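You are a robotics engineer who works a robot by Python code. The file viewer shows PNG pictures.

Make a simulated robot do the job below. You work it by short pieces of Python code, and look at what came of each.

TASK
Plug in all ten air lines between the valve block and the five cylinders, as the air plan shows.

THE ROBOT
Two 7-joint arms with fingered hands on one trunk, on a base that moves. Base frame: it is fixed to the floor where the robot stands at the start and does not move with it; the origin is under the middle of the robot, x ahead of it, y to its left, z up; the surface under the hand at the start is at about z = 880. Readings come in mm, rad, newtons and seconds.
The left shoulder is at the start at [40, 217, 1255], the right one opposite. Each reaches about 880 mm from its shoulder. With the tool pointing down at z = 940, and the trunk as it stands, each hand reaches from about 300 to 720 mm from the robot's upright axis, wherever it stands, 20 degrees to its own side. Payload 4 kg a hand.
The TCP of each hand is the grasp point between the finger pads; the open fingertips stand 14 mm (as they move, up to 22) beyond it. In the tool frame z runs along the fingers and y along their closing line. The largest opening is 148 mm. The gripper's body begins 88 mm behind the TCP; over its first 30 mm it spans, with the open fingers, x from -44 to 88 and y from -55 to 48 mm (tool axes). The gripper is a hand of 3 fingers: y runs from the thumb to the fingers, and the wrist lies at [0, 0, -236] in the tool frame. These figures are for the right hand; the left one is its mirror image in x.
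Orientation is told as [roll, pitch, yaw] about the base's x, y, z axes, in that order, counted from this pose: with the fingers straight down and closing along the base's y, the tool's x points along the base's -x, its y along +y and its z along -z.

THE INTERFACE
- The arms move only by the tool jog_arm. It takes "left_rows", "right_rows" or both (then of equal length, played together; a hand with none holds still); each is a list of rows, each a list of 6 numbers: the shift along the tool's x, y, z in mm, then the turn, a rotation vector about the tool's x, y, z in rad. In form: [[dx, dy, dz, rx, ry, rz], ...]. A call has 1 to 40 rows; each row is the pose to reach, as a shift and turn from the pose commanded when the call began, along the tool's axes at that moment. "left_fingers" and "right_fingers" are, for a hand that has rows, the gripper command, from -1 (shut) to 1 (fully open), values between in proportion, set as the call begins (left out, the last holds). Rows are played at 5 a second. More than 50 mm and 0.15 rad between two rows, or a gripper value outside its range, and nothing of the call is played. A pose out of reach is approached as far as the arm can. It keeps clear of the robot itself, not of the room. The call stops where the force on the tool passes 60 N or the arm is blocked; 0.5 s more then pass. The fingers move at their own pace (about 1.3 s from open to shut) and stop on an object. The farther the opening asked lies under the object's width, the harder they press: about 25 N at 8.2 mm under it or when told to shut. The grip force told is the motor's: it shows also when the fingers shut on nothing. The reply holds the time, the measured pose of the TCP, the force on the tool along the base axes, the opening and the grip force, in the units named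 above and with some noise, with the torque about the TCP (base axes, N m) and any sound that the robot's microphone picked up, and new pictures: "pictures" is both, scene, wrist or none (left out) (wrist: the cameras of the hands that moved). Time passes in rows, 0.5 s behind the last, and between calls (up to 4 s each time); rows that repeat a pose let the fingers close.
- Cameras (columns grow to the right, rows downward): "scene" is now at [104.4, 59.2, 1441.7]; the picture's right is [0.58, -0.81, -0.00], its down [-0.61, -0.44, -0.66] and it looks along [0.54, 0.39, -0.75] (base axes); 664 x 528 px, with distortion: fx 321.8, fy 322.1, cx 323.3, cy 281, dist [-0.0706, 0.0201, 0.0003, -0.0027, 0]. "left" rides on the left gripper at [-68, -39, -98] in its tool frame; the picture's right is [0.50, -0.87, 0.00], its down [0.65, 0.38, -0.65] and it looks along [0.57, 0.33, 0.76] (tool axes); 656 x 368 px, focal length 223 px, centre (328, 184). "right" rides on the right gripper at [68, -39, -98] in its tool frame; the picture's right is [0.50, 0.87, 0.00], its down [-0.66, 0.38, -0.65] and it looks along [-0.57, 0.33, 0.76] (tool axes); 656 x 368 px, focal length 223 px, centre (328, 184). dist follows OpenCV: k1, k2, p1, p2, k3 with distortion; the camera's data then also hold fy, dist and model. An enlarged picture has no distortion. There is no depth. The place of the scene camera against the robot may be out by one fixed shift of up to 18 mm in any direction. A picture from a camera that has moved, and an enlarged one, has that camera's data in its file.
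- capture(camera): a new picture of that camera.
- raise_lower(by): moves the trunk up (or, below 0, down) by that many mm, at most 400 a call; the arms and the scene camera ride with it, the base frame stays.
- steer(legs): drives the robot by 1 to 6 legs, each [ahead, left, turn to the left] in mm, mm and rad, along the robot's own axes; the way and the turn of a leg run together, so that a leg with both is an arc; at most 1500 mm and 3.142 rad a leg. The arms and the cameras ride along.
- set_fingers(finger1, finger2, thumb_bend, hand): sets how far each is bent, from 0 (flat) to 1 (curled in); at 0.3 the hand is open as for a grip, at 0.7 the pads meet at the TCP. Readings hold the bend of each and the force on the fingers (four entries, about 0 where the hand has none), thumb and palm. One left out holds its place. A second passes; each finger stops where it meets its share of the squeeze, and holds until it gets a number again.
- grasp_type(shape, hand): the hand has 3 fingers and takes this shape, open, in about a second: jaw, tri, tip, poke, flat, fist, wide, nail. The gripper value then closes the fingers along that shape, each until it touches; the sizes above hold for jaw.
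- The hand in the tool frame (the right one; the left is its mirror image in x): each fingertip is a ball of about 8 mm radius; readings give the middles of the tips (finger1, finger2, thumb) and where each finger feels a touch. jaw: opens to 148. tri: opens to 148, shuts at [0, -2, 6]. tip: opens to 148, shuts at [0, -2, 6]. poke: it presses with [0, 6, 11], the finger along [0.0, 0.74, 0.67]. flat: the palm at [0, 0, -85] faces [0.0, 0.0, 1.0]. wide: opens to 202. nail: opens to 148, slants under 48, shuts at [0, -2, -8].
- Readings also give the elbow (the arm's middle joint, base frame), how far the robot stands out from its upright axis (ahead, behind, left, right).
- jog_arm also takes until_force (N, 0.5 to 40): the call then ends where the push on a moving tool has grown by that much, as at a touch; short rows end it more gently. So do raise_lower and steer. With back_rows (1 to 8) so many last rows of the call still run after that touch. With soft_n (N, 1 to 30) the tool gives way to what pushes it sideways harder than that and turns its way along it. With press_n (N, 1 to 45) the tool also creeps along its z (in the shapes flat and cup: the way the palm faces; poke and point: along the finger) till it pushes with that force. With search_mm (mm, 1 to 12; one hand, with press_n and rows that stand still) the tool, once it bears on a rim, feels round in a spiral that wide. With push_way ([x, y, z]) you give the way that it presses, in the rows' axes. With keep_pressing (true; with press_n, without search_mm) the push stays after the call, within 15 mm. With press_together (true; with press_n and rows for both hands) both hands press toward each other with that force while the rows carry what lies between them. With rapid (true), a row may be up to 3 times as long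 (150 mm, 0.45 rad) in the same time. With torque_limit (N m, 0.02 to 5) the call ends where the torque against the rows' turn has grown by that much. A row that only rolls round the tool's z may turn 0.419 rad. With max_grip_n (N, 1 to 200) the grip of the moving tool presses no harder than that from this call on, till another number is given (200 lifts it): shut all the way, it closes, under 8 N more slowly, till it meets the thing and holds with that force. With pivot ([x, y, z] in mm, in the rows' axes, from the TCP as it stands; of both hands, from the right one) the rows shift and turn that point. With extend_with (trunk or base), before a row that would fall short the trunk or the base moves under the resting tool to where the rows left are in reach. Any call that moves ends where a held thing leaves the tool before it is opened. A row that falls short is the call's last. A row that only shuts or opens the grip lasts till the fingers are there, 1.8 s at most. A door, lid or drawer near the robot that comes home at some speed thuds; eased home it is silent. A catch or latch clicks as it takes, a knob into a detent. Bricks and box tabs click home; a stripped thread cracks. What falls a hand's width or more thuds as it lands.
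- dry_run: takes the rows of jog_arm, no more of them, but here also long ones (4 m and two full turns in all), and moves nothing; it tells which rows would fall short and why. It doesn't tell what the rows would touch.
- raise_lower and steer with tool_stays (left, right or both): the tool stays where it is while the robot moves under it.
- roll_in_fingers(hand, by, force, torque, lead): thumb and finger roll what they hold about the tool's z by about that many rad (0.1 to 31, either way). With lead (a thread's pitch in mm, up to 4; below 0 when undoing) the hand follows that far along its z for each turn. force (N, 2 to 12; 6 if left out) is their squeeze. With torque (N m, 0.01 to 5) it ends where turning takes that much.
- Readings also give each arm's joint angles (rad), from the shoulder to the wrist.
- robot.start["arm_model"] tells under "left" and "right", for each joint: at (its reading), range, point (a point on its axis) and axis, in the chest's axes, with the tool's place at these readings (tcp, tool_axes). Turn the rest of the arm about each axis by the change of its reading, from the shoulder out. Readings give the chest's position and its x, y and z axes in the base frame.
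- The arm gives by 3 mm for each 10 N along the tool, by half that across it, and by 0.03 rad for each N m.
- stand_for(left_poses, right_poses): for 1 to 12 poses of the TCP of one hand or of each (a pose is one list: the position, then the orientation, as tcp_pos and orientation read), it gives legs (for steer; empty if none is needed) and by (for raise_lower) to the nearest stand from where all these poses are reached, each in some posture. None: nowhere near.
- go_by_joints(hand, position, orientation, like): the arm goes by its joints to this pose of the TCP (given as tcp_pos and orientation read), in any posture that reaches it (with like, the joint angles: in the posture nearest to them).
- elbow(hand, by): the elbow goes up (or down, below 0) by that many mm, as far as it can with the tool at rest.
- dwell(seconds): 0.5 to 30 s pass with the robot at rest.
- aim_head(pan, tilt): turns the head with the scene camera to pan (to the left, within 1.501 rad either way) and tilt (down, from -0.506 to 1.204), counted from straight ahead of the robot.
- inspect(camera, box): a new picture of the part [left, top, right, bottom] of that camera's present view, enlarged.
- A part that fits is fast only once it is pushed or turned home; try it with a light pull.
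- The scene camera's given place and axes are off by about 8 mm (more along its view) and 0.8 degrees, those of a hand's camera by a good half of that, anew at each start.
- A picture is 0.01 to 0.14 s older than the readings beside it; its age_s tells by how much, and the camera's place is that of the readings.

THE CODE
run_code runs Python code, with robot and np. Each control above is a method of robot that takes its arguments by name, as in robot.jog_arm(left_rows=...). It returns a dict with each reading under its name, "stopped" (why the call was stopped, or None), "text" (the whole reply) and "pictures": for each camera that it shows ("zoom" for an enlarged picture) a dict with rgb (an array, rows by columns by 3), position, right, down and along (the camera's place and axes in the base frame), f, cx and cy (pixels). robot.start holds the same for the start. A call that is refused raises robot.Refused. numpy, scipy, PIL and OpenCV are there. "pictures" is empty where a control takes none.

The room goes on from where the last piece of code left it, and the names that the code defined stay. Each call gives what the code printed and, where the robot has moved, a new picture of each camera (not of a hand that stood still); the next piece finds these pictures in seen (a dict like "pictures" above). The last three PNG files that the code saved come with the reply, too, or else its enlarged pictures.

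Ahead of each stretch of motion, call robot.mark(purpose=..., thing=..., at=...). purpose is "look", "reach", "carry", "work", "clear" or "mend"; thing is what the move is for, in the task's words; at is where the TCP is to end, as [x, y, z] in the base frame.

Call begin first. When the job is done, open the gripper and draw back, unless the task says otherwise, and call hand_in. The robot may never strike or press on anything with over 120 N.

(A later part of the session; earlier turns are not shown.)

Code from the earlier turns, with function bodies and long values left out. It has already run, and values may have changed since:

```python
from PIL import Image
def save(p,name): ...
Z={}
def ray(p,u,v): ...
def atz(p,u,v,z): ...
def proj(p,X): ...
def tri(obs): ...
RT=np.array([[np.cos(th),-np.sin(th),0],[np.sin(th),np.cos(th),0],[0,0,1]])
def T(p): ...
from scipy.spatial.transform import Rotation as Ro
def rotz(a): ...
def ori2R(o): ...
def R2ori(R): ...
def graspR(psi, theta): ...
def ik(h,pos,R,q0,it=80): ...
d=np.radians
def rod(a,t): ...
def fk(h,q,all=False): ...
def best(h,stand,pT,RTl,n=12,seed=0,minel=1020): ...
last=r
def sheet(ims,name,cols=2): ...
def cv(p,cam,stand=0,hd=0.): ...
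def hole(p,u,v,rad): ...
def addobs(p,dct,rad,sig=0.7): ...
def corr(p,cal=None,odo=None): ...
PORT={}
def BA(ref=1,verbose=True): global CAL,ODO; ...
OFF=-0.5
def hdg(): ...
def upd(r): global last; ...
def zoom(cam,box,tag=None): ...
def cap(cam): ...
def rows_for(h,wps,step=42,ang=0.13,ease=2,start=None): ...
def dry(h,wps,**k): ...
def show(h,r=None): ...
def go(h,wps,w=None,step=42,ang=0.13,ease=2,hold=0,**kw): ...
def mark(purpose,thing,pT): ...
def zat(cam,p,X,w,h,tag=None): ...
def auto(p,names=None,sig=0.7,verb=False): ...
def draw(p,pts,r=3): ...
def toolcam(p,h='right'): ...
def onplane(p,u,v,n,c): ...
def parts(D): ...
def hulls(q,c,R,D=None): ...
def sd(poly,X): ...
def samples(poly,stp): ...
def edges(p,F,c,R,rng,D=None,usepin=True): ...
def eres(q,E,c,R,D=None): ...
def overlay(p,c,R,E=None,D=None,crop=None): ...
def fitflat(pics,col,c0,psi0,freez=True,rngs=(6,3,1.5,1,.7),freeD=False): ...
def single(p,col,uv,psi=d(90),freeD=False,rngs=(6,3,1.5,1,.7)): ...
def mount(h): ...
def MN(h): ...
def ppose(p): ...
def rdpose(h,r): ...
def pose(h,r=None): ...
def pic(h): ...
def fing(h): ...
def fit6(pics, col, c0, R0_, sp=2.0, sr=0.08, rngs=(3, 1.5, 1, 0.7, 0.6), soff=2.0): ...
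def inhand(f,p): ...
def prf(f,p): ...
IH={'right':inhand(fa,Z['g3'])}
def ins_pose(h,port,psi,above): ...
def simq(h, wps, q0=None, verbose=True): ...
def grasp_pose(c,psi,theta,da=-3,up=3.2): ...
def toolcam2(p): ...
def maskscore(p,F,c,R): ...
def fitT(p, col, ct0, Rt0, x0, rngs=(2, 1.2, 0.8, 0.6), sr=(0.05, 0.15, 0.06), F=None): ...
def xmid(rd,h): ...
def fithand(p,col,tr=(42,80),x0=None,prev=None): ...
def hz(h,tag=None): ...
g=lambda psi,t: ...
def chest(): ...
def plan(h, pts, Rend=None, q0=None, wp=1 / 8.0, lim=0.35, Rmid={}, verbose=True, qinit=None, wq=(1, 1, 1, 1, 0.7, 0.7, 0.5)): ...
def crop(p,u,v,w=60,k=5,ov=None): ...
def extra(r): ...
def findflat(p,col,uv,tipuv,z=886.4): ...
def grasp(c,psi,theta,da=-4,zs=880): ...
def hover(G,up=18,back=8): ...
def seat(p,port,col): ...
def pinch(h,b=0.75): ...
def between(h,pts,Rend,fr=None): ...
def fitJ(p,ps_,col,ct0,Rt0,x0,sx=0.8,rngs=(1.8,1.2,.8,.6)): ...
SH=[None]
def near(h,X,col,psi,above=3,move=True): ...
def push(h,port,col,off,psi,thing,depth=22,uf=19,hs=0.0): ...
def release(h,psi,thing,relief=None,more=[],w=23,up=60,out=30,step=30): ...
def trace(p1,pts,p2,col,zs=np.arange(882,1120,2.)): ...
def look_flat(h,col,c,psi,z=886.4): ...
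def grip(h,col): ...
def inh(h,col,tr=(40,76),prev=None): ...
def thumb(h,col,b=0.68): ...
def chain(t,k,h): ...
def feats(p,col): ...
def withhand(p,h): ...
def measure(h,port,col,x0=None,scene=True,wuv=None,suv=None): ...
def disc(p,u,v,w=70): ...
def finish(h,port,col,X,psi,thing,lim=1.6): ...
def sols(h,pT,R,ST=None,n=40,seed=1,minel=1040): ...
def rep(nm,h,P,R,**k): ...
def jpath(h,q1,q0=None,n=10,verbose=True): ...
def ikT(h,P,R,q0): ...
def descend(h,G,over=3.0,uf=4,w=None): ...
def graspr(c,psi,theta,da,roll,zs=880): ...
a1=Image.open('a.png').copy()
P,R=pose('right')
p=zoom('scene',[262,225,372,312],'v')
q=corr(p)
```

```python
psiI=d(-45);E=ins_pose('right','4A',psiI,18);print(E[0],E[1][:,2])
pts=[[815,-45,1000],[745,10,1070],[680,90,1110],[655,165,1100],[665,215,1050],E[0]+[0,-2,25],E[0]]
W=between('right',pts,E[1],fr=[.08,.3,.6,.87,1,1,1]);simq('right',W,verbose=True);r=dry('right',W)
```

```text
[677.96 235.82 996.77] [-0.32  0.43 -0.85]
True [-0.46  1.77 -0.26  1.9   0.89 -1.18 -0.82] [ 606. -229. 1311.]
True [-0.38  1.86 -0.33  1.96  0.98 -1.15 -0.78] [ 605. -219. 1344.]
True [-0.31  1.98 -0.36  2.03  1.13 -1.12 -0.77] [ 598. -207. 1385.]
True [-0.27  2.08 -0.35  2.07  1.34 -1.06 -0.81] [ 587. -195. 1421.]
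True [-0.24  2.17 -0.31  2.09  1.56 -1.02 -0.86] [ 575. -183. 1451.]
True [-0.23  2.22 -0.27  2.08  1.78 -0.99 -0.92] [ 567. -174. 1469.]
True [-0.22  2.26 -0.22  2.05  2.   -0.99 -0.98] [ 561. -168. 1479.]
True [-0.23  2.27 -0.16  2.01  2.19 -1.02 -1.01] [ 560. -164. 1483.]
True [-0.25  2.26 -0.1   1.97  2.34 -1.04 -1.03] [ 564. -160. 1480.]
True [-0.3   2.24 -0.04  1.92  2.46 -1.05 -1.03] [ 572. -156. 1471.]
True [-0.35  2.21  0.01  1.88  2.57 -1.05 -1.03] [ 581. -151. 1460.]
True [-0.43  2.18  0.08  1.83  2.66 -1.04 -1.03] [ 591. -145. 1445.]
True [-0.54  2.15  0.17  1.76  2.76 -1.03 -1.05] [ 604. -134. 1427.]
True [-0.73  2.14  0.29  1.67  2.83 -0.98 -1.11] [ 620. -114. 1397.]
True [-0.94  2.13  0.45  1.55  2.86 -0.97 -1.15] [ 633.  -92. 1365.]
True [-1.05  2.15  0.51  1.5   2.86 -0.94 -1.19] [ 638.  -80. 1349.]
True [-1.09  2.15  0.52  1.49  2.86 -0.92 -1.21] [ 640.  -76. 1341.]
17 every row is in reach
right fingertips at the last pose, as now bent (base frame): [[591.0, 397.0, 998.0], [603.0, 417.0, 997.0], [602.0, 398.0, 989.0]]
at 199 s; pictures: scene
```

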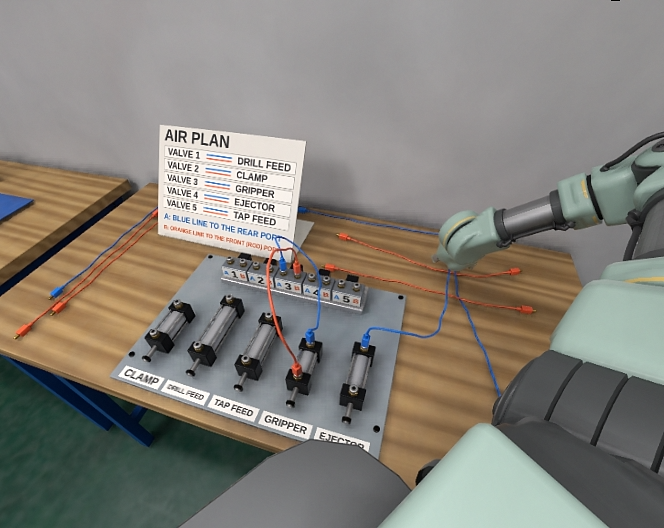

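```python
mark('carry','blue line to VALVE 4 port A',E[0]);go('right',W,step=36,ang=0.11);fing('right');print(pose('right')[0]-E[0])
X=measure('right','4A','b')
```

```text
stop None t 203.5 p [680.34 236.84 998.57] z [-0.32  0.43 -0.85] F [-0.14  0.24  0.1 ] w 0.1 12.3 q [-1.09  2.1   0.59  1.5   2.79 -0.96 -1.15] el [ 641.  -85. 1335.] ch 1262.5 {}
tips [[7.4, 3.4, 2.1], [-14.8, 5.0, 5.5], [-0.3, -7.9, 5.0]] bend [0.71, 0.66, 0.69] ff [10.8, 10.4, 0.0, 0.0, 3.2, 0.1] touch [[2.5, 3.9, 5.9], [-10.9, 5.0, 4.2], [1.0, -3.4, 9.1]]
[2.38 1.02 1.79]
ct [-3.03  4.97  8.  ] theta 57.3 side 2.9 roll -8.1 tip [-1.84 -7.66 27.66] | pinch a,u [-3.15  2.96] thumb [ 4.57 11.97] | bias -0.29 rms 0.08 n 50 sdrot [1.75 1.29 1.23]
wrist hole [ 0.72 -0.96  0.  ] scene hole [ 0.22  0.05 -0.  ] tri [ 0.81  0.18 -0.82] [0.2, 0.2]
joint ct [-4.02  5.36  9.08] tip [-2.32 -8.23 28.06] n 51 82 rms 0.08
port [ 0.73  0.08 -0.94] tip-port [ 1.08  0.71 19.79] axis [-0.02 -0.09 -1.  ]
at 203 s; pictures: scene, right, a.png
```

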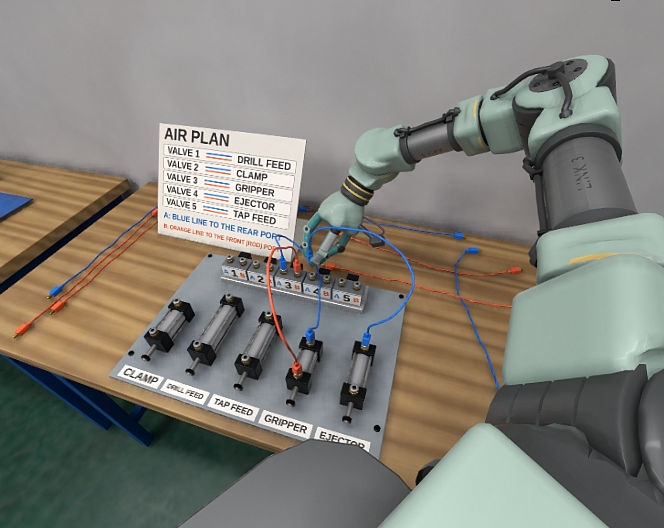

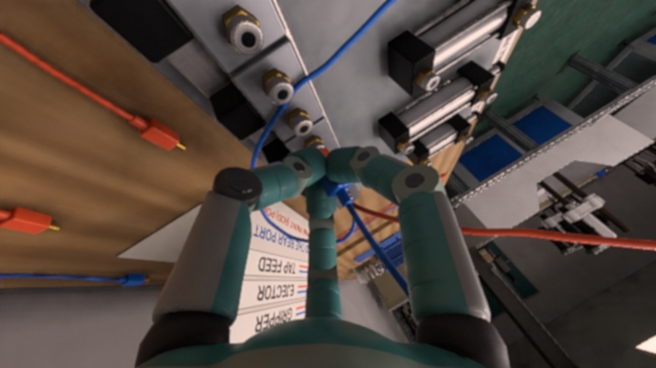

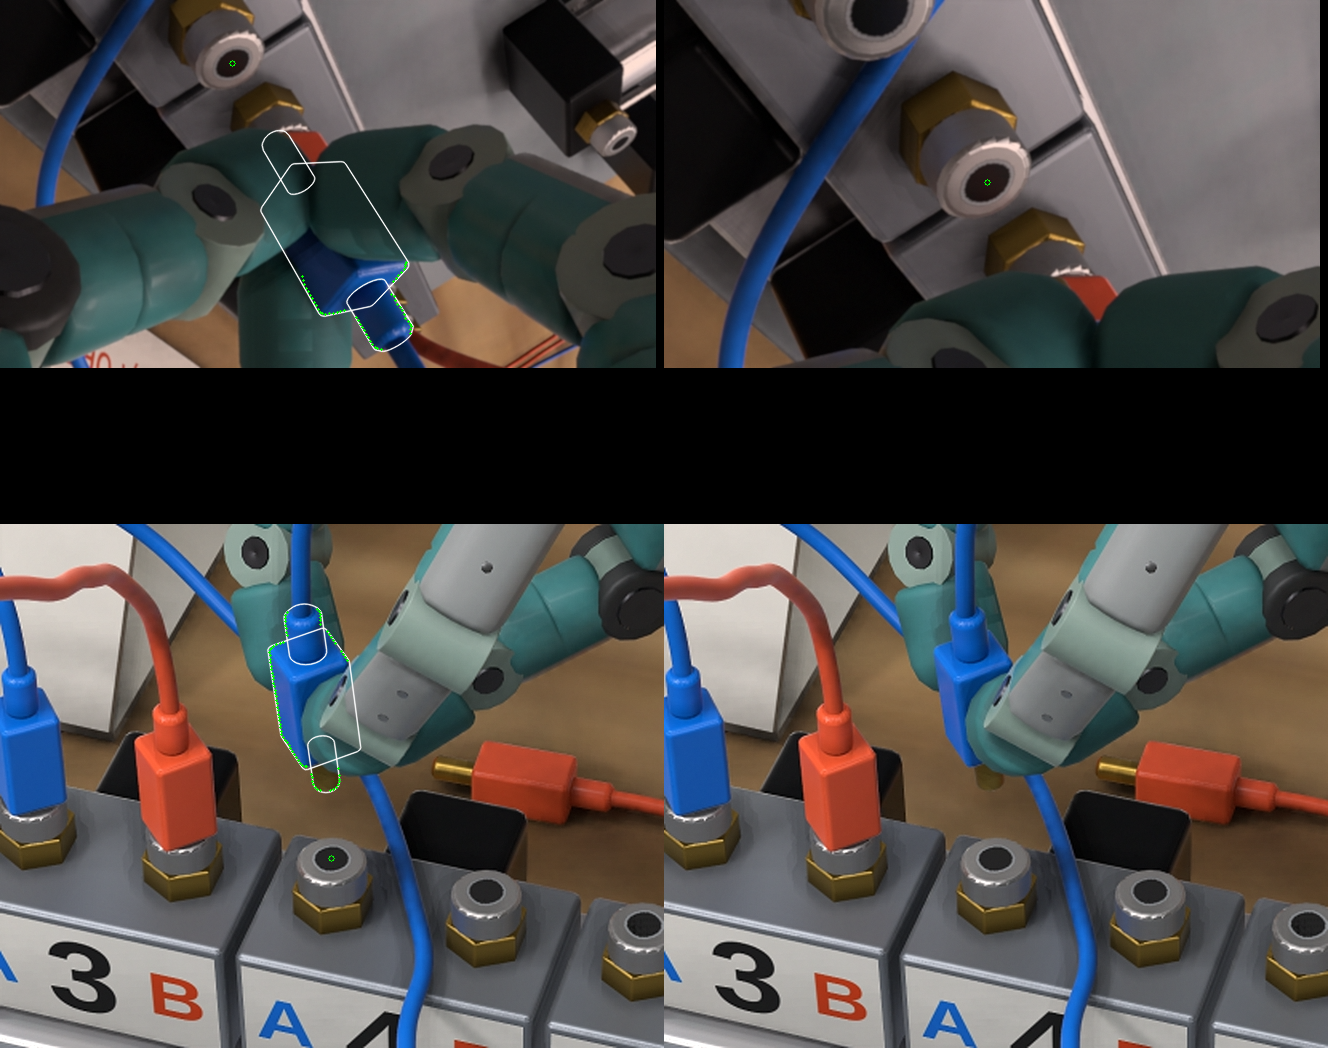

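```python
r=dry('right',[ins_pose('right',X,psiI,3),ins_pose('right',X,psiI,-18)],step=5)
if 'every row' in r['text']:
    mark('carry','blue line to VALVE 4 port A',ins_pose('right',X,psiI,3)[0])
    r=finish('right','4A','b',X,psiI,'blue line into VALVE 4 port A')
```

```text
10 right hand would fall short: row 7, 8, 9, 10 (row 7: joint 1, 5 at its end (1 is at the shoulder); short by 6.0 mm and 0.0 rad; another posture of the arm reaches the last pose; with extend_with the robot looks for a place from which the rows are in reach)
right fingertips at the last pose, as now bent (base frame): [[591.0, 393.0, 960.0], [601.0, 414.0, 960.0], [602.0, 396.0, 951.0]]
at 203 s; pictures: scene
```

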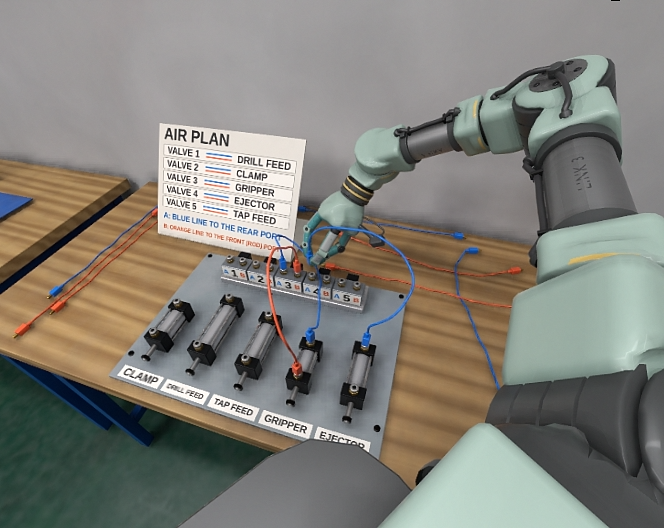

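```python
for ps in(-52,-58,-64):
    r=robot.dry_run(right_rows=rows_for('right',[ins_pose('right',X,d(ps),3),ins_pose('right',X,d(ps),-22)],step=5,ang=0.04));print(ps,r['text'][:200])
    simq('right',[ins_pose('right',X,d(ps),3),ins_pose('right',X,d(ps),-15)])
```

```text
-52 every row is in reach
right fingertips at the last pose, as now bent (base frame): [[590.0, 393.0, 956.0], [602.0, 413.0, 956.0], [601.0, 395.0, 947.0]]
True [-1.13  2.05  0.6   1.56  2.74 -0.82 -1.2 ] [ 643. -102. 1320.]
False [-1.15  2.08  0.54  1.56  2.82 -0.72 -1.34] [ 644.  -95. 1316.]
-58 every row is in reach
right fingertips at the last pose, as now bent (base frame): [[588.0, 394.0, 956.0], [603.0, 412.0, 956.0], [599.0, 394.0, 947.0]]
True [-1.08  2.06  0.55  1.6   2.7  -0.77 -1.12] [ 641. -106. 1327.]
True [-1.15  2.04  0.56  1.63  2.65 -0.63 -1.16] [ 643. -108. 1312.]
-64 every row is in reach
right fingertips at the last pose, as now bent (base frame): [[587.0, 394.0, 956.0], [603.0, 410.0, 956.0], [598.0, 393.0, 947.0]]
True [-1.09  2.1   0.58  1.53  2.77 -0.9  -1.13] [ 642.  -90. 1332.]
True [-1.06  2.07  0.54  1.6   2.71 -0.8  -1.09] [ 641. -101. 1333.]
True [-1.02  2.05  0.48  1.68  2.61 -0.62 -1.03] [ 639. -113. 1333.]
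True [-1.04  2.04  0.46  1.71  2.56 -0.51 -1.02] [ 640. -114. 1329.]
True [-1.09  2.04  0.48  1.7   2.56 -0.49 -1.05] [ 642. -111. 1322.]
at 203 s; pictures: scene
```

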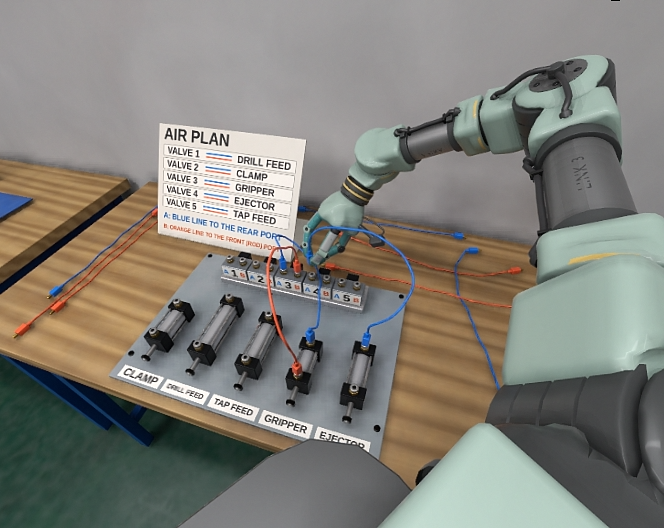

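```python
psiI=d(-57);mark('carry','blue line to VALVE 4 port A',ins_pose('right',X,psiI,3)[0])
off,f=near('right',X,'b',psiI)
```

```text
stop None t 205.1 p [675.37 234.24 981.16] z [-0.23  0.54 -0.81] F [-0.16 -0.99  0.  ] w 0.1 12.2 q [-1.07  2.02  0.54  1.65  2.64 -0.68 -1.12] el [ 635. -115. 1323.] ch 1262.5 {}
tips [[7.4, 3.4, 2.1], [-14.8, 5.0, 5.5], [-0.3, -7.9, 5.0]] bend [0.71, 0.66, 0.69] ff [10.7, 10.3, 0.0, 0.0, 3.1, 0.0] touch [[3.2, 4.0, 3.7], [-9.6, 5.4, 5.2], [0.9, -3.2, 7.8]]
tip-port [-2.24  1.37  3.03] axis [-0.01  0.02 -1.  ] n 47 shift in hand [-0.    0.19  0.24]
at 205 s; pictures: scene, right, a.png
```

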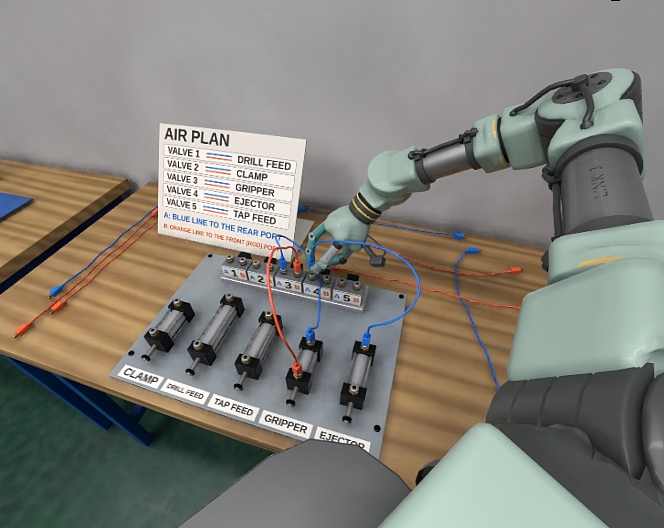

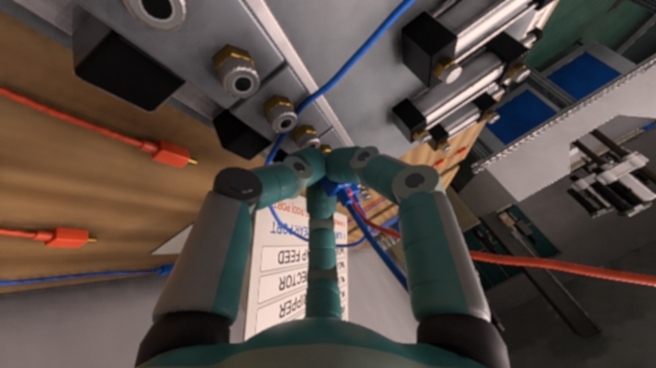

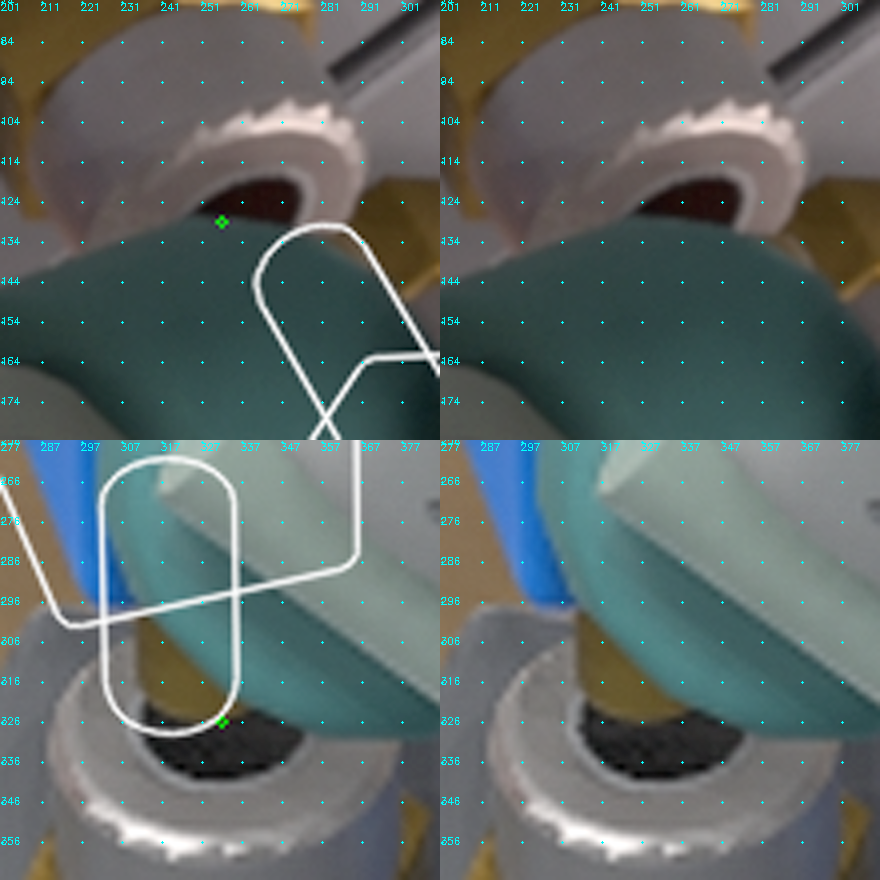

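```python
def refit(h,X,col):
    p=Z['nh'];ps_=withhand(dict(Z['ns']),h)
    f=fitJ(p,ps_,col,*IH[h],IH[h][0][0],rngs=(2.2,1.5,1,.7));tip=f['c']+23.4*f['R'][:,0];print('tip-port',tip-X,'axis',f['R'][:,0])
    mk=lambda p_:{'':proj(corr(p_),X)[0]+OFF}
    sheet([draw(overlay(p,f['c'],f['R'],f['Es'][0]),mk(p)),draw(overlay(ps_,f['c'],f['R'],f['Es'][-1]),mk(ps_))],'a.png');return tip-X,f
off2,f=refit('right',X,'b');print(Z['ns']['cx'],SH[0]*Z['ns']['f'])
```

```text
joint ct [-3.4   5.01  8.23] tip [-1.78 -8.32 27.39] n 46 75 rms 0.08
tip-port [-2.12  0.02  3.56] axis [-0.    0.01 -1.  ]
478.96128202959994 [-0.94 -1.92]
at 205 s; pictures: a.png
```

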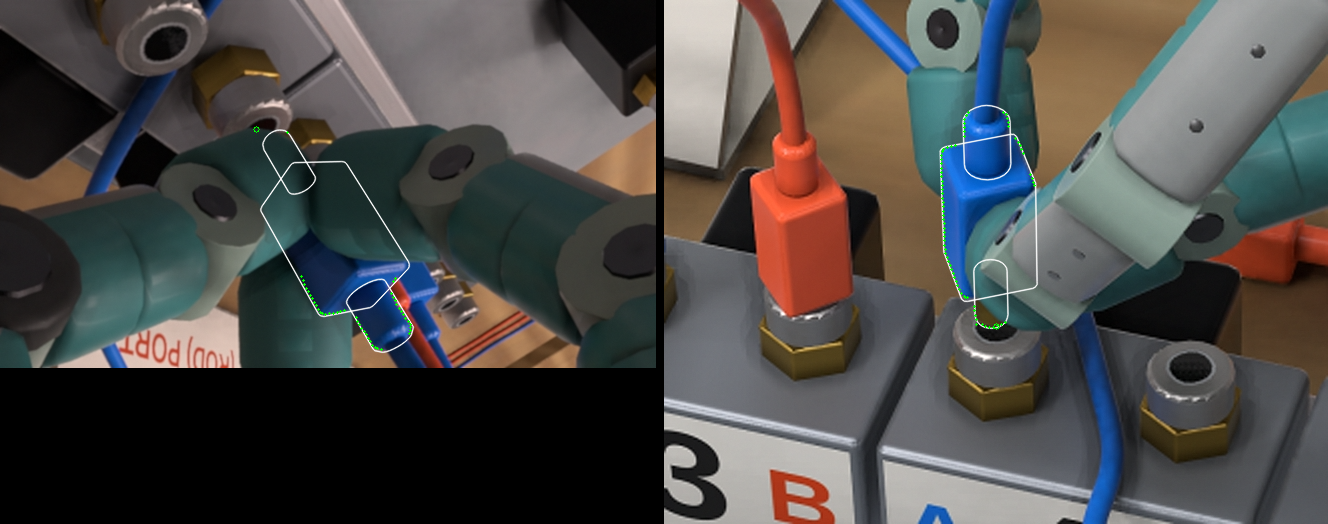

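```python
off3=np.array([-2.1,0.3,3.4])
r=push('right','4A','b',off3,psiI,'blue line into VALVE 4 port A')
```

```text
stop None t 207.7 p [675.9 235.3 965.3] z [-0.23  0.54 -0.81] F [-3.63 -2.05 18.  ] w 0.1 18.0 q [-1.14  2.04  0.55  1.62  2.7  -0.65 -1.21] el [ 640. -107. 1314.] ch 1261.6 {'heard': 'snap'}
tips [[8.1, 3.3, 0.9], [-15.4, 4.0, 4.8], [0.1, -9.0, 2.8]] bend [0.71, 0.67, 0.67] ff [11.5, 10.4, 0.0, 0.0, 14.3, 0.0] touch [[2.9, 4.3, 3.4], [-9.4, 4.3, 4.2], [-1.0, -8.5, 11.5]]
went [  0.53   1.06 -15.86] heard snap
4A gap 6.5 xy [-0.06  0.25] n 22
at 208 s; pictures: scene, right, a.png
```

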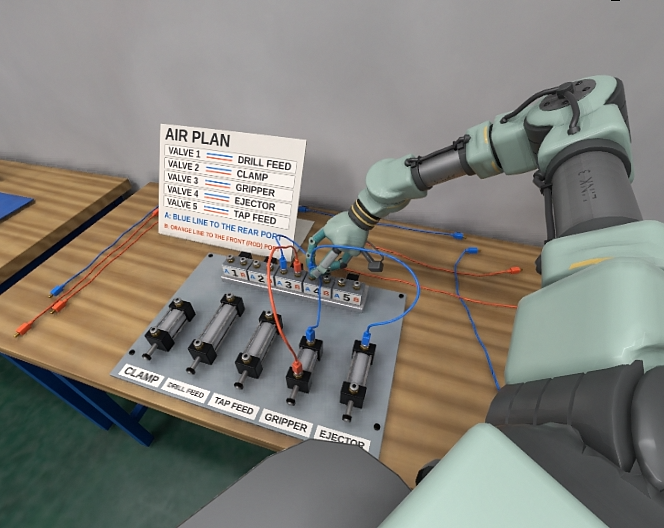

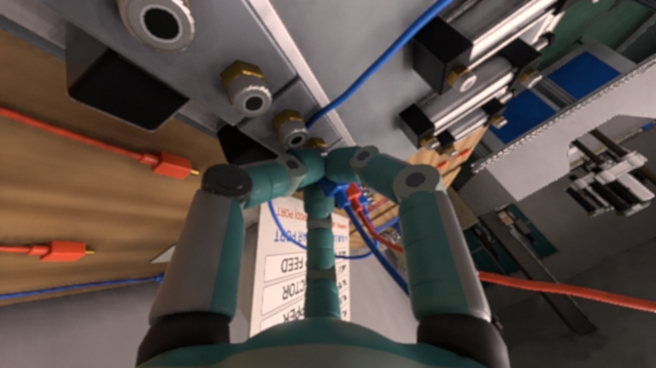

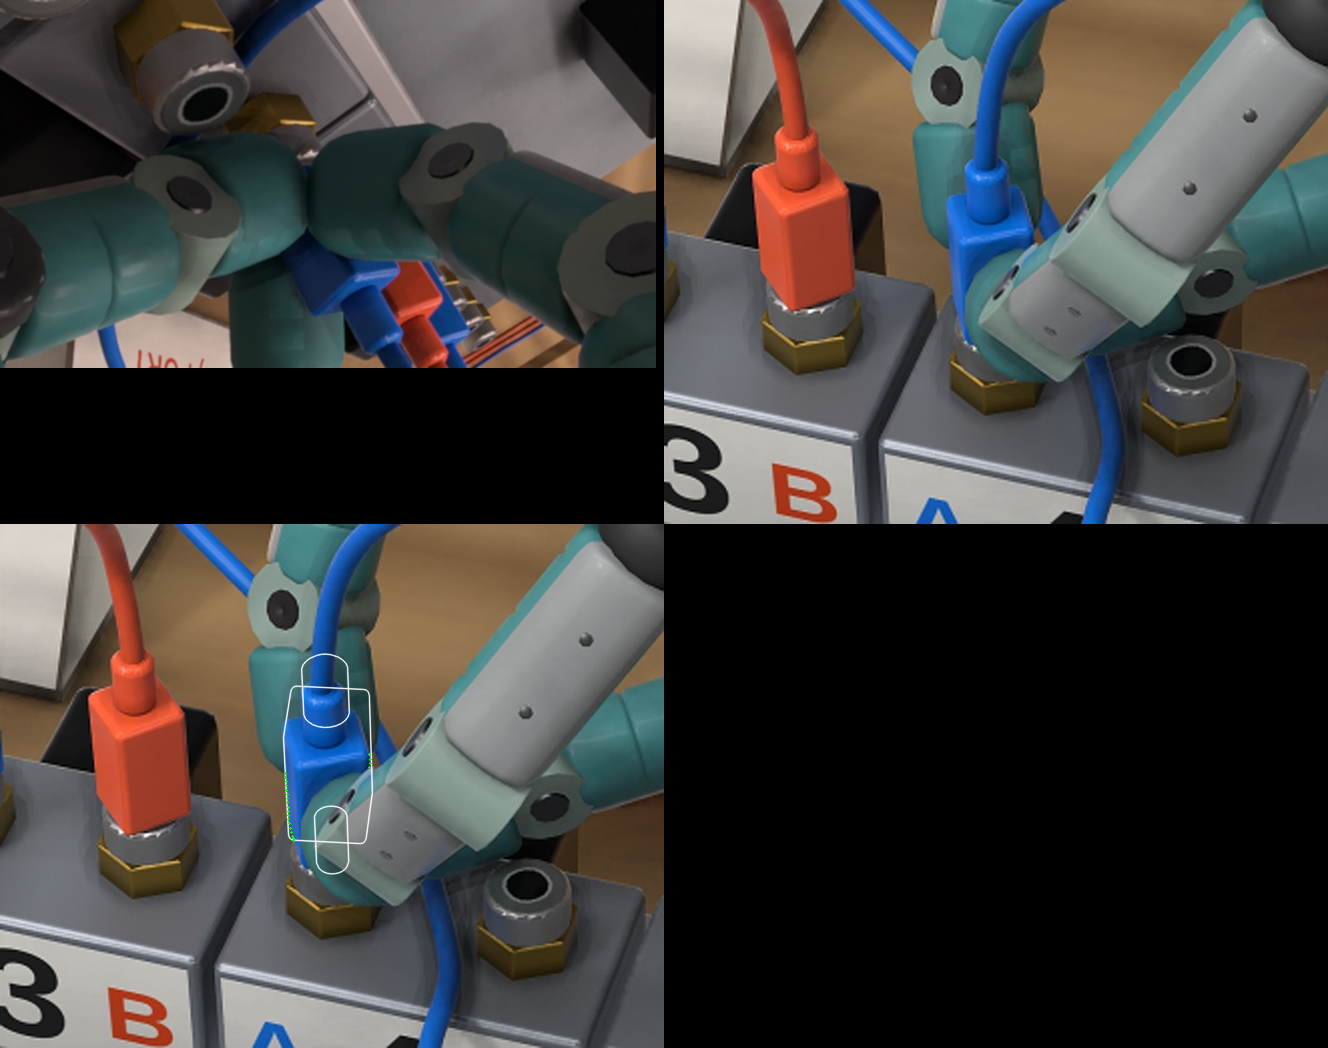

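```python
r=release('right',psiI,'blue line at VALVE 4 port A',up=75,out=55,w=24);fing('right')
im=seat(zat('scene',cap('scene'),PORT['4A']+[0,0,15],50,40),'4A','b')
sheet([im,zoom('scene',[270,200,470,360],'s1')],'a.png')
```

```text
stop None t 210.0 p [ 708.33  189.13 1042.94] z [-0.23  0.54 -0.81] F [-0.19  0.05 -0.5 ] w 24.8 0.0 q [-0.81  1.92  0.45  1.6   2.69 -0.97 -1.04] el [ 626. -164. 1337.] ch 1260.7 {}
heard None
tips [[17.1, 9.0, 5.9], [-17.7, 10.5, 5.7], [0.3, -20.4, 6.7]] bend [0.64, 0.64, 0.63] ff [0.0, 0.0, 0.0, 0.0, 0.0, 0.0] touch None
4A gap 0.8 xy [ 0.03 -0.08] n 78
at 210 s; pictures: scene, right, a.png
```

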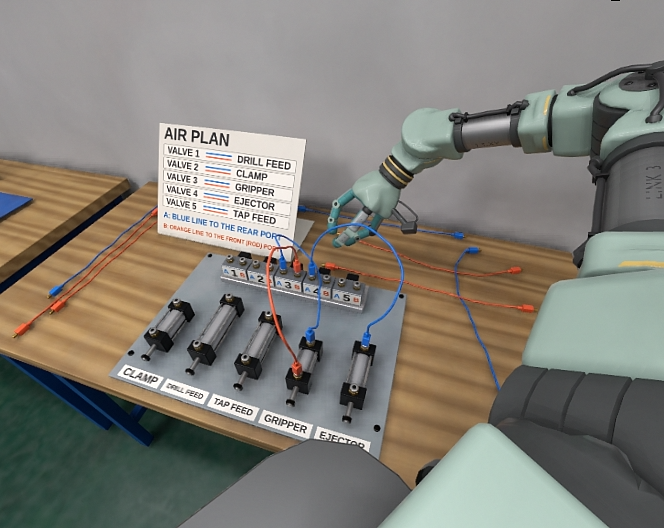

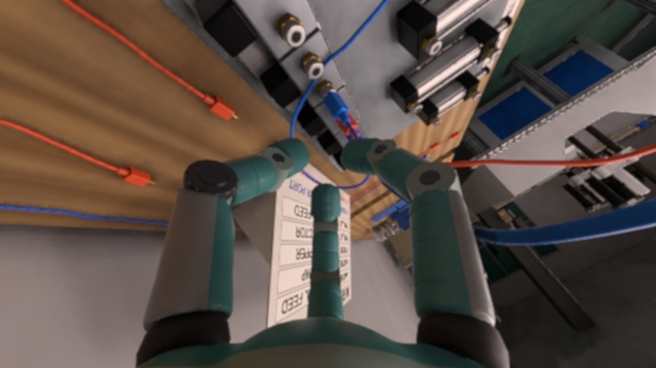

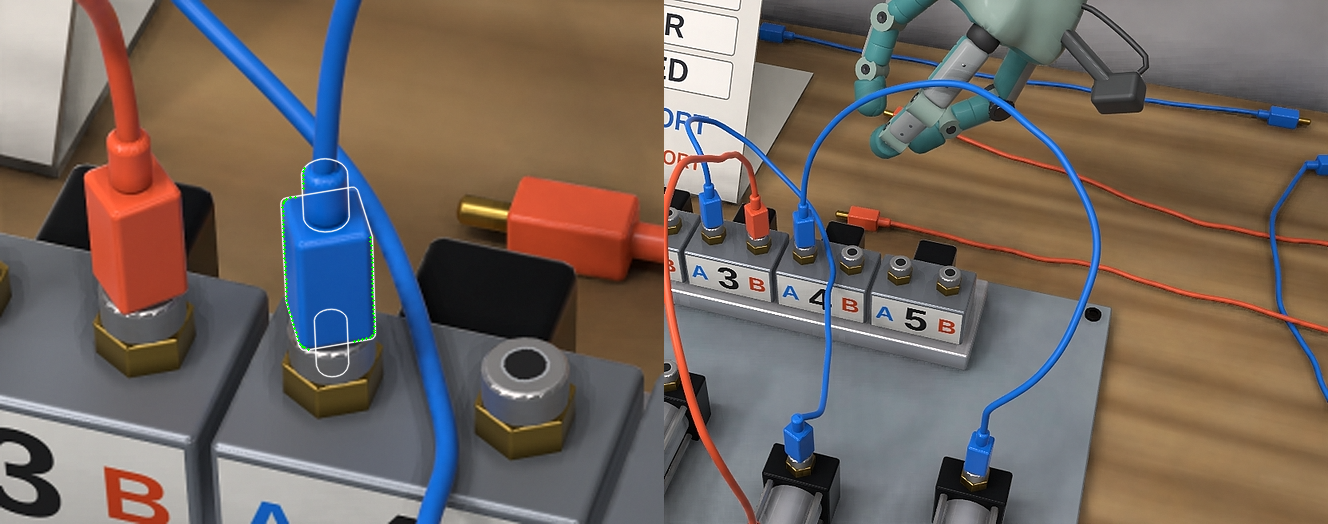

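```python
pw=zoom('right',[150,0,330,130],'w1');ps_=zoom('scene',[305,250,375,306],'s2')
sheet([pw,ps_],'a.png')
f=fitflat([pw,ps_],'o',np.array([776.6,201,886.4]),d(88),freez=True,rngs=(4,2,1.2,.8));print(f['c'],np.degrees(f['psi']),f['rms'],f['n']);fo3=f
```

```text
[776.9  204.45 879.66] 105.49172474864437 0.43134716612260615 [18, 23]
at 210 s; pictures: a.png
```

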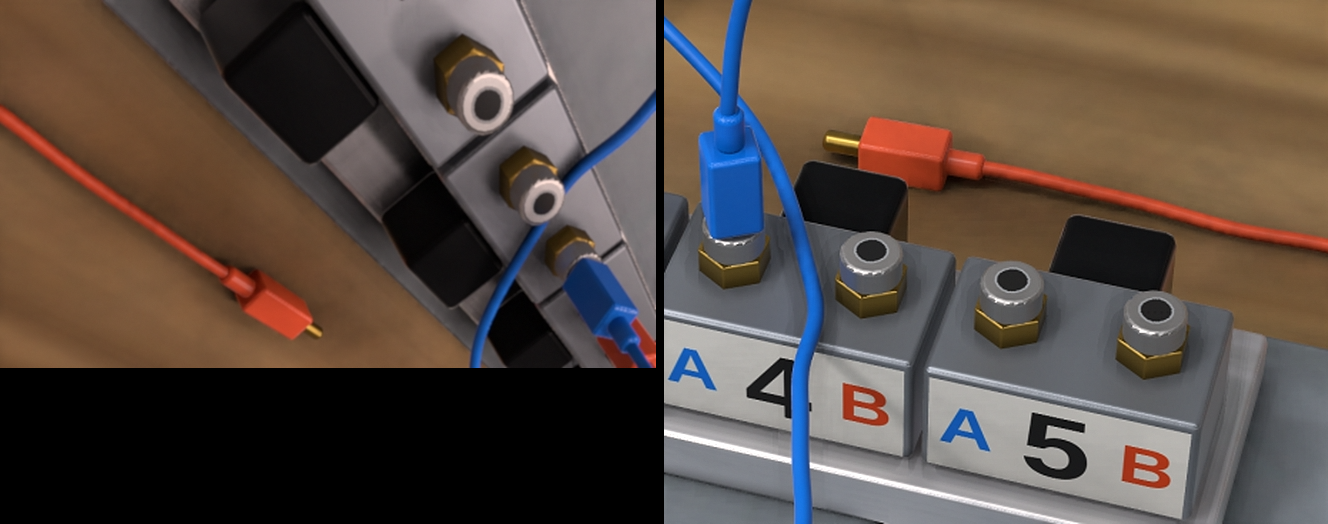

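```python
qw,qs=corr(pw),corr(ps_)
for nm,a,b in [('pin',(321,334),(826-664,142)),('sol5 back left',(310,164),(1069-664,215)),('sol5 back right',(222,78),(1176-664,233)),('sol4 bl',(452,308),(806-664,162)),('4B',(545,203),(870-664,250)),('5A',(488,105),(1011-664,279))]:
    X_,e=tri([(qw,*a),(qs,*b)]);print(nm,X_,e)
print('plate back',atz(qw,200,93,886),atz(qw,450,325,886))
f=findflat(ps_,'o',(905-664,153),(826-664,142));f2=findflat(pw,'o',(275,303),(321,334))
sheet([overlay(pw,f2['c'],f2['R']),overlay(ps_,f['c'],f['R'])],'a.png')
```

```text
pin [775.37 250.6  886.42] [0.2, 0.2]
sol5 back left [719.71 171.41 931.1 ] [0.6, 0.6]
sol5 back right [719.54 144.84 932.51] [0.4, 0.4]
sol4 bl [720.2  239.19 931.38] [0.3, 0.3]
4B [675.52 210.03 951.2 ] [0.4, 0.4]
5A [675.29 176.05 951.25] [0.4, 0.4]
plate back [736.18 164.6  886.  ] [735.62 292.54 886.  ]
plug [776.15 228.29 886.4 ] psi 91.5 rms 0.30 [130]
plug [776.76 227.87 886.39] psi 90.4 rms 0.35 [129]
at 210 s; pictures: a.png
```

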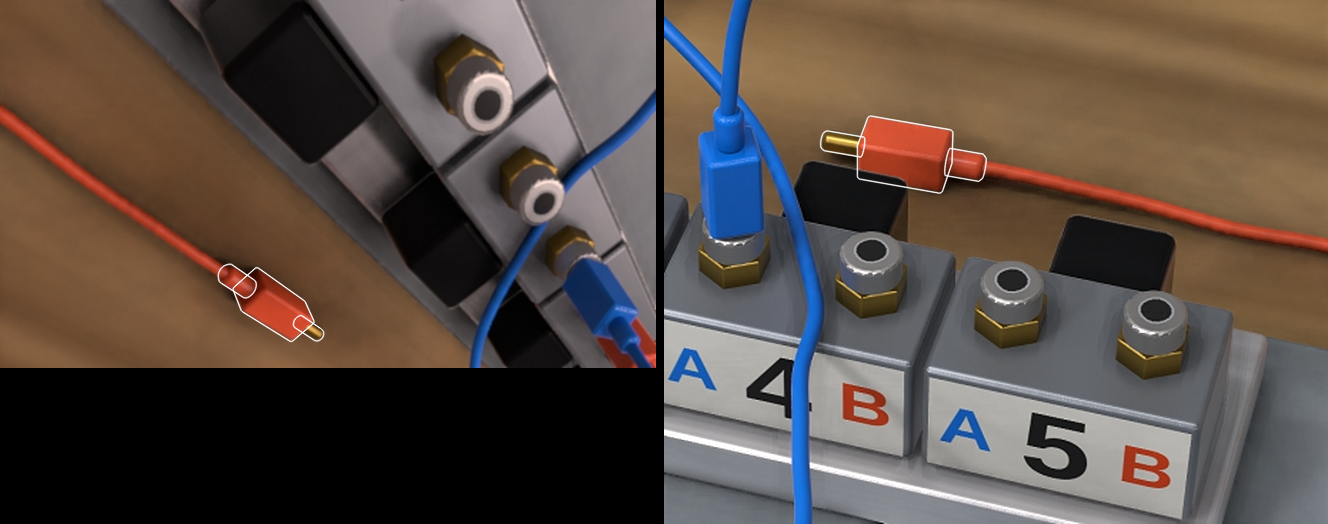

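```python
c=np.array([776.4,228.1,886.4]);psi=d(93)
G=grasp(c,psi,d(45),da=-4.8);H=hover(G,22,8);Hh=(G[0]+[12,-35,65],G[1])
for qq in([0.91,1.28,-1.36,1.39,2.33,-0.58,2.29],[0.83,1.27,-1.25,1.39,-1.18,0.61,-1.12]):
    q1,ok=ikT('right',*Hh,qq);print(q1,ok);_=jpath('right',q1)
```

```text
[ 1.05  1.34 -1.32  1.38  2.4  -0.86  2.35] True
0.0 [ 709.  185. 1045.] z [-0.23  0.54 -0.81] wr [ 762.   58. 1236.] el [ 627. -166. 1334.] cam [ 688.   72. 1096.]
0.1 [ 742.  151. 1050.] z [-0.14  0.57 -0.81] wr [ 775.   17. 1241.] el [ 617. -194. 1333.] cam [ 691.   54. 1113.]
0.2 [ 766.  120. 1049.] z [-0.07  0.59 -0.8 ] wr [ 784.  -20. 1238.] el [ 609. -219. 1325.] cam [ 697.   47. 1124.]
0.3 [ 783.   96. 1041.] z [-0.03  0.62 -0.79] wr [ 790.  -49. 1226.] el [ 601. -238. 1310.] cam [ 709.   48. 1130.]
0.4 [ 793.   82. 1028.] z [ 0.    0.64 -0.77] wr [ 793.  -69. 1209.] el [ 597. -250. 1292.] cam [ 728.   54. 1131.]
0.5 [ 798.   78. 1011.] z [ 0.01  0.66 -0.75] wr [ 794.  -77. 1188.] el [ 595. -255. 1271.] cam [ 752.   63. 1127.]
0.6 [798.  86. 994.] z [ 0.01  0.68 -0.73] wr [ 795.  -74. 1167.] el [ 597. -252. 1250.] cam [ 778.   75. 1117.]
0.7 [796. 103. 979.] z [ 0.    0.69 -0.72] wr [ 796.  -61. 1149.] el [ 601. -243. 1232.] cam [ 804.   91. 1104.]
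0.8 [793. 128. 968.] z [-0.01  0.7  -0.71] wr [ 796.  -38. 1136.] el [ 608. -227. 1218.] cam [ 827.  110. 1088.]
0.9 [790. 158. 964.] z [-0.03  0.71 -0.71] wr [ 797.  -10. 1130.] el [ 616. -207. 1210.] cam [ 845.  130. 1073.]
1.0 [788. 189. 966.] z [-0.04  0.71 -0.71] wr [ 797.   23. 1133.] el [ 625. -183. 1210.] cam [ 859.  151. 1063.]
[ 0.98  1.33 -1.22  1.38 -1.23  0.88 -1.23] True
0.0 [ 709.  185. 1045.] z [-0.23  0.54 -0.81] wr [ 762.   58. 1236.] el [ 627. -166. 1334.] cam [ 688.   72. 1096.]
0.1 [ 801.  143. 1043.] z [ 0.11  0.53 -0.84] wr [ 775.   18. 1241.] el [ 618. -194. 1333.] cam [ 756.   34. 1085.]
0.2 [ 876.  106. 1060.] z [ 0.39  0.53 -0.76] wr [ 784.  -18. 1238.] el [ 609. -218. 1324.] cam [ 818.   -3. 1084.]
0.3 [ 926.   81. 1084.] z [ 0.58  0.54 -0.61] wr [ 790.  -47. 1227.] el [ 602. -237. 1310.] cam [ 869.  -30. 1091.]
0.4 [ 950.   75. 1105.] z [ 0.67  0.6  -0.45] wr [ 793.  -66. 1211.] el [ 598. -249. 1291.] cam [ 905.  -43. 1101.]
0.5 [ 948.   87. 1116.] z [ 0.65  0.69 -0.32] wr [ 795.  -75. 1191.] el [ 596. -254. 1270.] cam [ 925.  -36. 1109.]
0.6 [ 926.  115. 1112.] z [ 0.55  0.8  -0.25] wr [ 796.  -73. 1170.] el [ 597. -252. 1249.] cam [ 930.  -10. 1113.]
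0.7 [ 888.  148. 1091.] z [ 0.39  0.88 -0.26] wr [ 796.  -60. 1152.] el [ 601. -243. 1231.] cam [ 921.   29. 1109.]
0.8 [ 844.  177. 1055.] z [ 0.2   0.91 -0.35] wr [ 797.  -38. 1138.] el [ 607. -228. 1216.] cam [ 901.   74. 1098.]
0.9 [ 807.  192. 1010.] z [ 0.04  0.86 -0.51] wr [ 797.  -10. 1131.] el [ 615. -208. 1207.] cam [ 878.  117. 1082.]
1.0 [788. 189. 966.] z [-0.04  0.71 -0.71] wr [ 797.   23. 1133.] el [ 624. -184. 1205.] cam [ 859.  151. 1063.]
at 210 s; pictures: none, as the robot has not moved
```

```python
R0_=np.diag([-1.,1,-1])
def gbj(h,P,R,like):
    e=Ro.from_matrix(RT@R@R0_.T).as_euler('xyz')
    r=upd(robot.go_by_joints(hand=h,position=[float(x) for x in RT@np.array(P)],orientation=[float(x) for x in e],like=[float(x) for x in like]));show(h);return r
Pn,Rn=rdpose('right',last);print(RT@Pn,last['right_tcp_pos'],Ro.from_matrix(RT@Rn@R0_.T).as_euler('xyz'),last['right_orientation'])
```

```text
[ 638.1  362.1 1044. ] [638.1, 362.1, 1044.0] [ 0.62 -0.07  0.75] [0.618, -0.072, 0.754]
at 210 s; pictures: none, as the robot has not moved
```

```python
Hh=(G[0]+[3,-14,34],G[1]);q1,ok=ikT('right',*Hh,[1.0,1.3,-1.32,1.39,2.35,-0.7,2.3]);print(q1,ok);_=jpath('right',q1,n=5)
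mark('reach','orange line, plug for VALVE 4 port B',Hh[0]);gbj('right',*Hh,q1)
f=look_flat('right','o',c,d(91));fing('right');print(pose('right')[0]-Hh[0])
```

```text
[ 1.01  1.27 -1.34  1.36  2.36 -0.78  2.33] True
0.0 [ 709.  185. 1045.] z [-0.23  0.54 -0.81] wr [ 762.   58. 1236.] el [ 627. -166. 1334.] cam [ 688.   72. 1096.]
0.2 [ 769.  117. 1042.] z [-0.07  0.6  -0.8 ] wr [ 785.  -24. 1230.] el [ 609. -221. 1320.] cam [ 698.   45. 1117.]
0.4 [ 795.   80. 1012.] z [ 0.01  0.64 -0.77] wr [ 792.  -72. 1192.] el [ 597. -251. 1282.] cam [ 730.   53. 1116.]
0.6 [797.  89. 970.] z [ 0.02  0.68 -0.73] wr [ 792.  -72. 1142.] el [ 598. -249. 1236.] cam [ 779.   79. 1094.]
0.8 [788. 140. 939.] z [-0.01  0.71 -0.71] wr [ 791.  -27. 1106.] el [ 610. -217. 1202.] cam [ 823.  121. 1058.]
1.0 [780. 210. 935.] z [-0.04  0.71 -0.71] wr [ 788.   44. 1102.] el [ 628. -166. 1194.] cam [ 850.  172. 1032.]
stop None t 214.6 p [779.32 212.   934.4 ] z [-0.04  0.71 -0.71] F [ 0.99 -0.57  0.6 ] w 25.1 0.0 q [ 0.94  1.27 -1.25  1.36  2.35 -0.8   2.33] el [ 624. -168. 1195.] ch 1262.9 {}
plug [778.06 228.9  886.4 ] psi 90.5 rms 0.17 [60] moved [1.66 0.8 ]
tips [[17.1, 9.0, 5.9], [-17.7, 10.5, 5.7], [0.3, -20.4, 6.7]] bend [0.64, 0.64, 0.63] ff [0.0, 0.1, 0.0, 0.0, 0.0, 0.0] touch None
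[-0.27  1.63 -0.67]
at 215 s; pictures: scene, right, a.png
```

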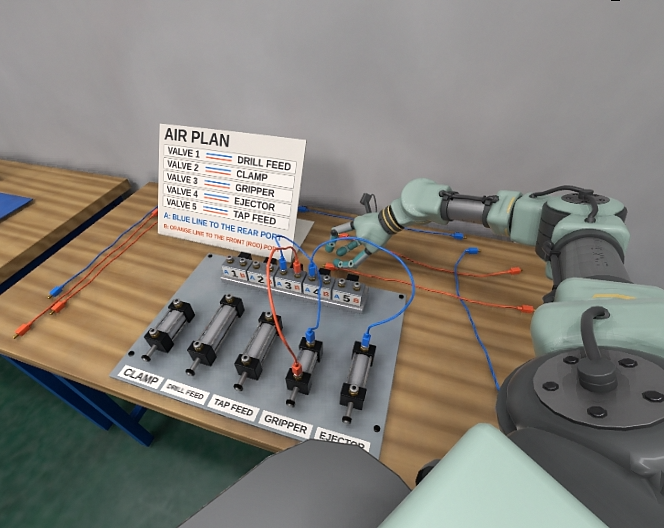

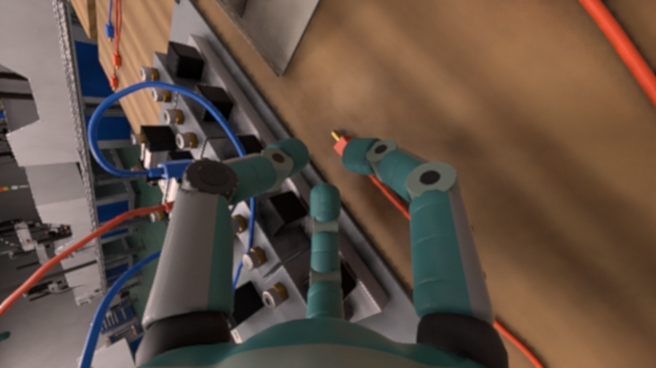

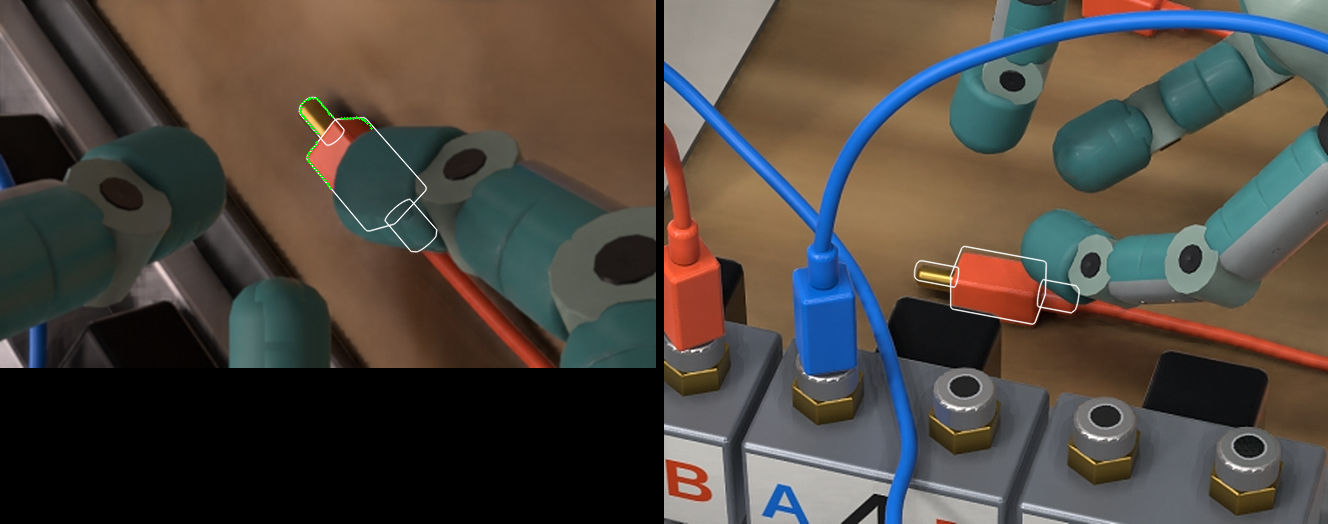

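```python
c=np.array([777.4,228.6,886.4]);G=grasp(c,d(92),d(45),da=-5)
mark('reach','orange line, plug for VALVE 4 port B',G[0]);r=descend('right',G,over=0.8,uf=5)
P,R=pose('right');tz=[(P+R@np.array(t)-[c[0],c[1],880]).round(1) for t in last['right_fingertips']];print(tz)
ff=last['right_finger forces']
if max(tz[0][2],tz[1][2])<11.3 and max(ff[:2])<0.3:
    pinch('right',0.9);f=inh('right','o')
else: sheet([hz('right','t')],'a.png')
```

```text
stop None t 216.7 p [777.54 222.14 901.74] z [-0.03  0.71 -0.71] F [-0.03 -0.51 -0.9 ] w 25.1 0.1 q [ 0.89  1.22 -1.25  1.31  2.33 -0.72  2.28] el [ 621. -155. 1175.] ch 1262.9 {}
tips [[17.1, 9.0, 5.9], [-17.7, 10.5, 5.7], [0.3, -20.4, 6.7]] bend [0.64, 0.64, 0.63] ff [0.0, 0.1, 0.0, 0.0, 0.1, 0.1] touch None
off [ 0.   -2.53  0.67]
[array([17.3, -8. , 11.2]), array([-17.4, -10.5,  10.2]), array([-0.3, 12.7, 31.5])]
stop None t 217.6 p [777.44 222.09 901.52] z [-0.03  0.71 -0.71] F [-0.8  0.1 -0.2] w 10.3 11.3 q [ 0.89  1.22 -1.25  1.31  2.33 -0.72  2.28] el [ 621. -155. 1175.] ch 1262.9 {}
tips [[11.2, 1.3, 1.7], [-11.8, 1.4, 1.8], [0.3, -20.4, 6.7]] bend [0.7, 0.7, 0.63] ff [11.4, 11.4, 0.0, 0.0, 0.0, 0.1] touch [[6.1, 1.7, 2.2], [-7.8, 2.3, 2.0], None]
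ct [-0.1  -0.16 10.9 ] theta 45.0 side -2.1 roll 1.2 tip [ -0.96 -16.7   27.43] | pinch a,u [-7.53  5.39] thumb [11.32 17.29] | bias -0.10 rms 0.15 n 71 sdrot [1.72 0.73 0.48]
at 218 s; pictures: scene, right, a.png
```

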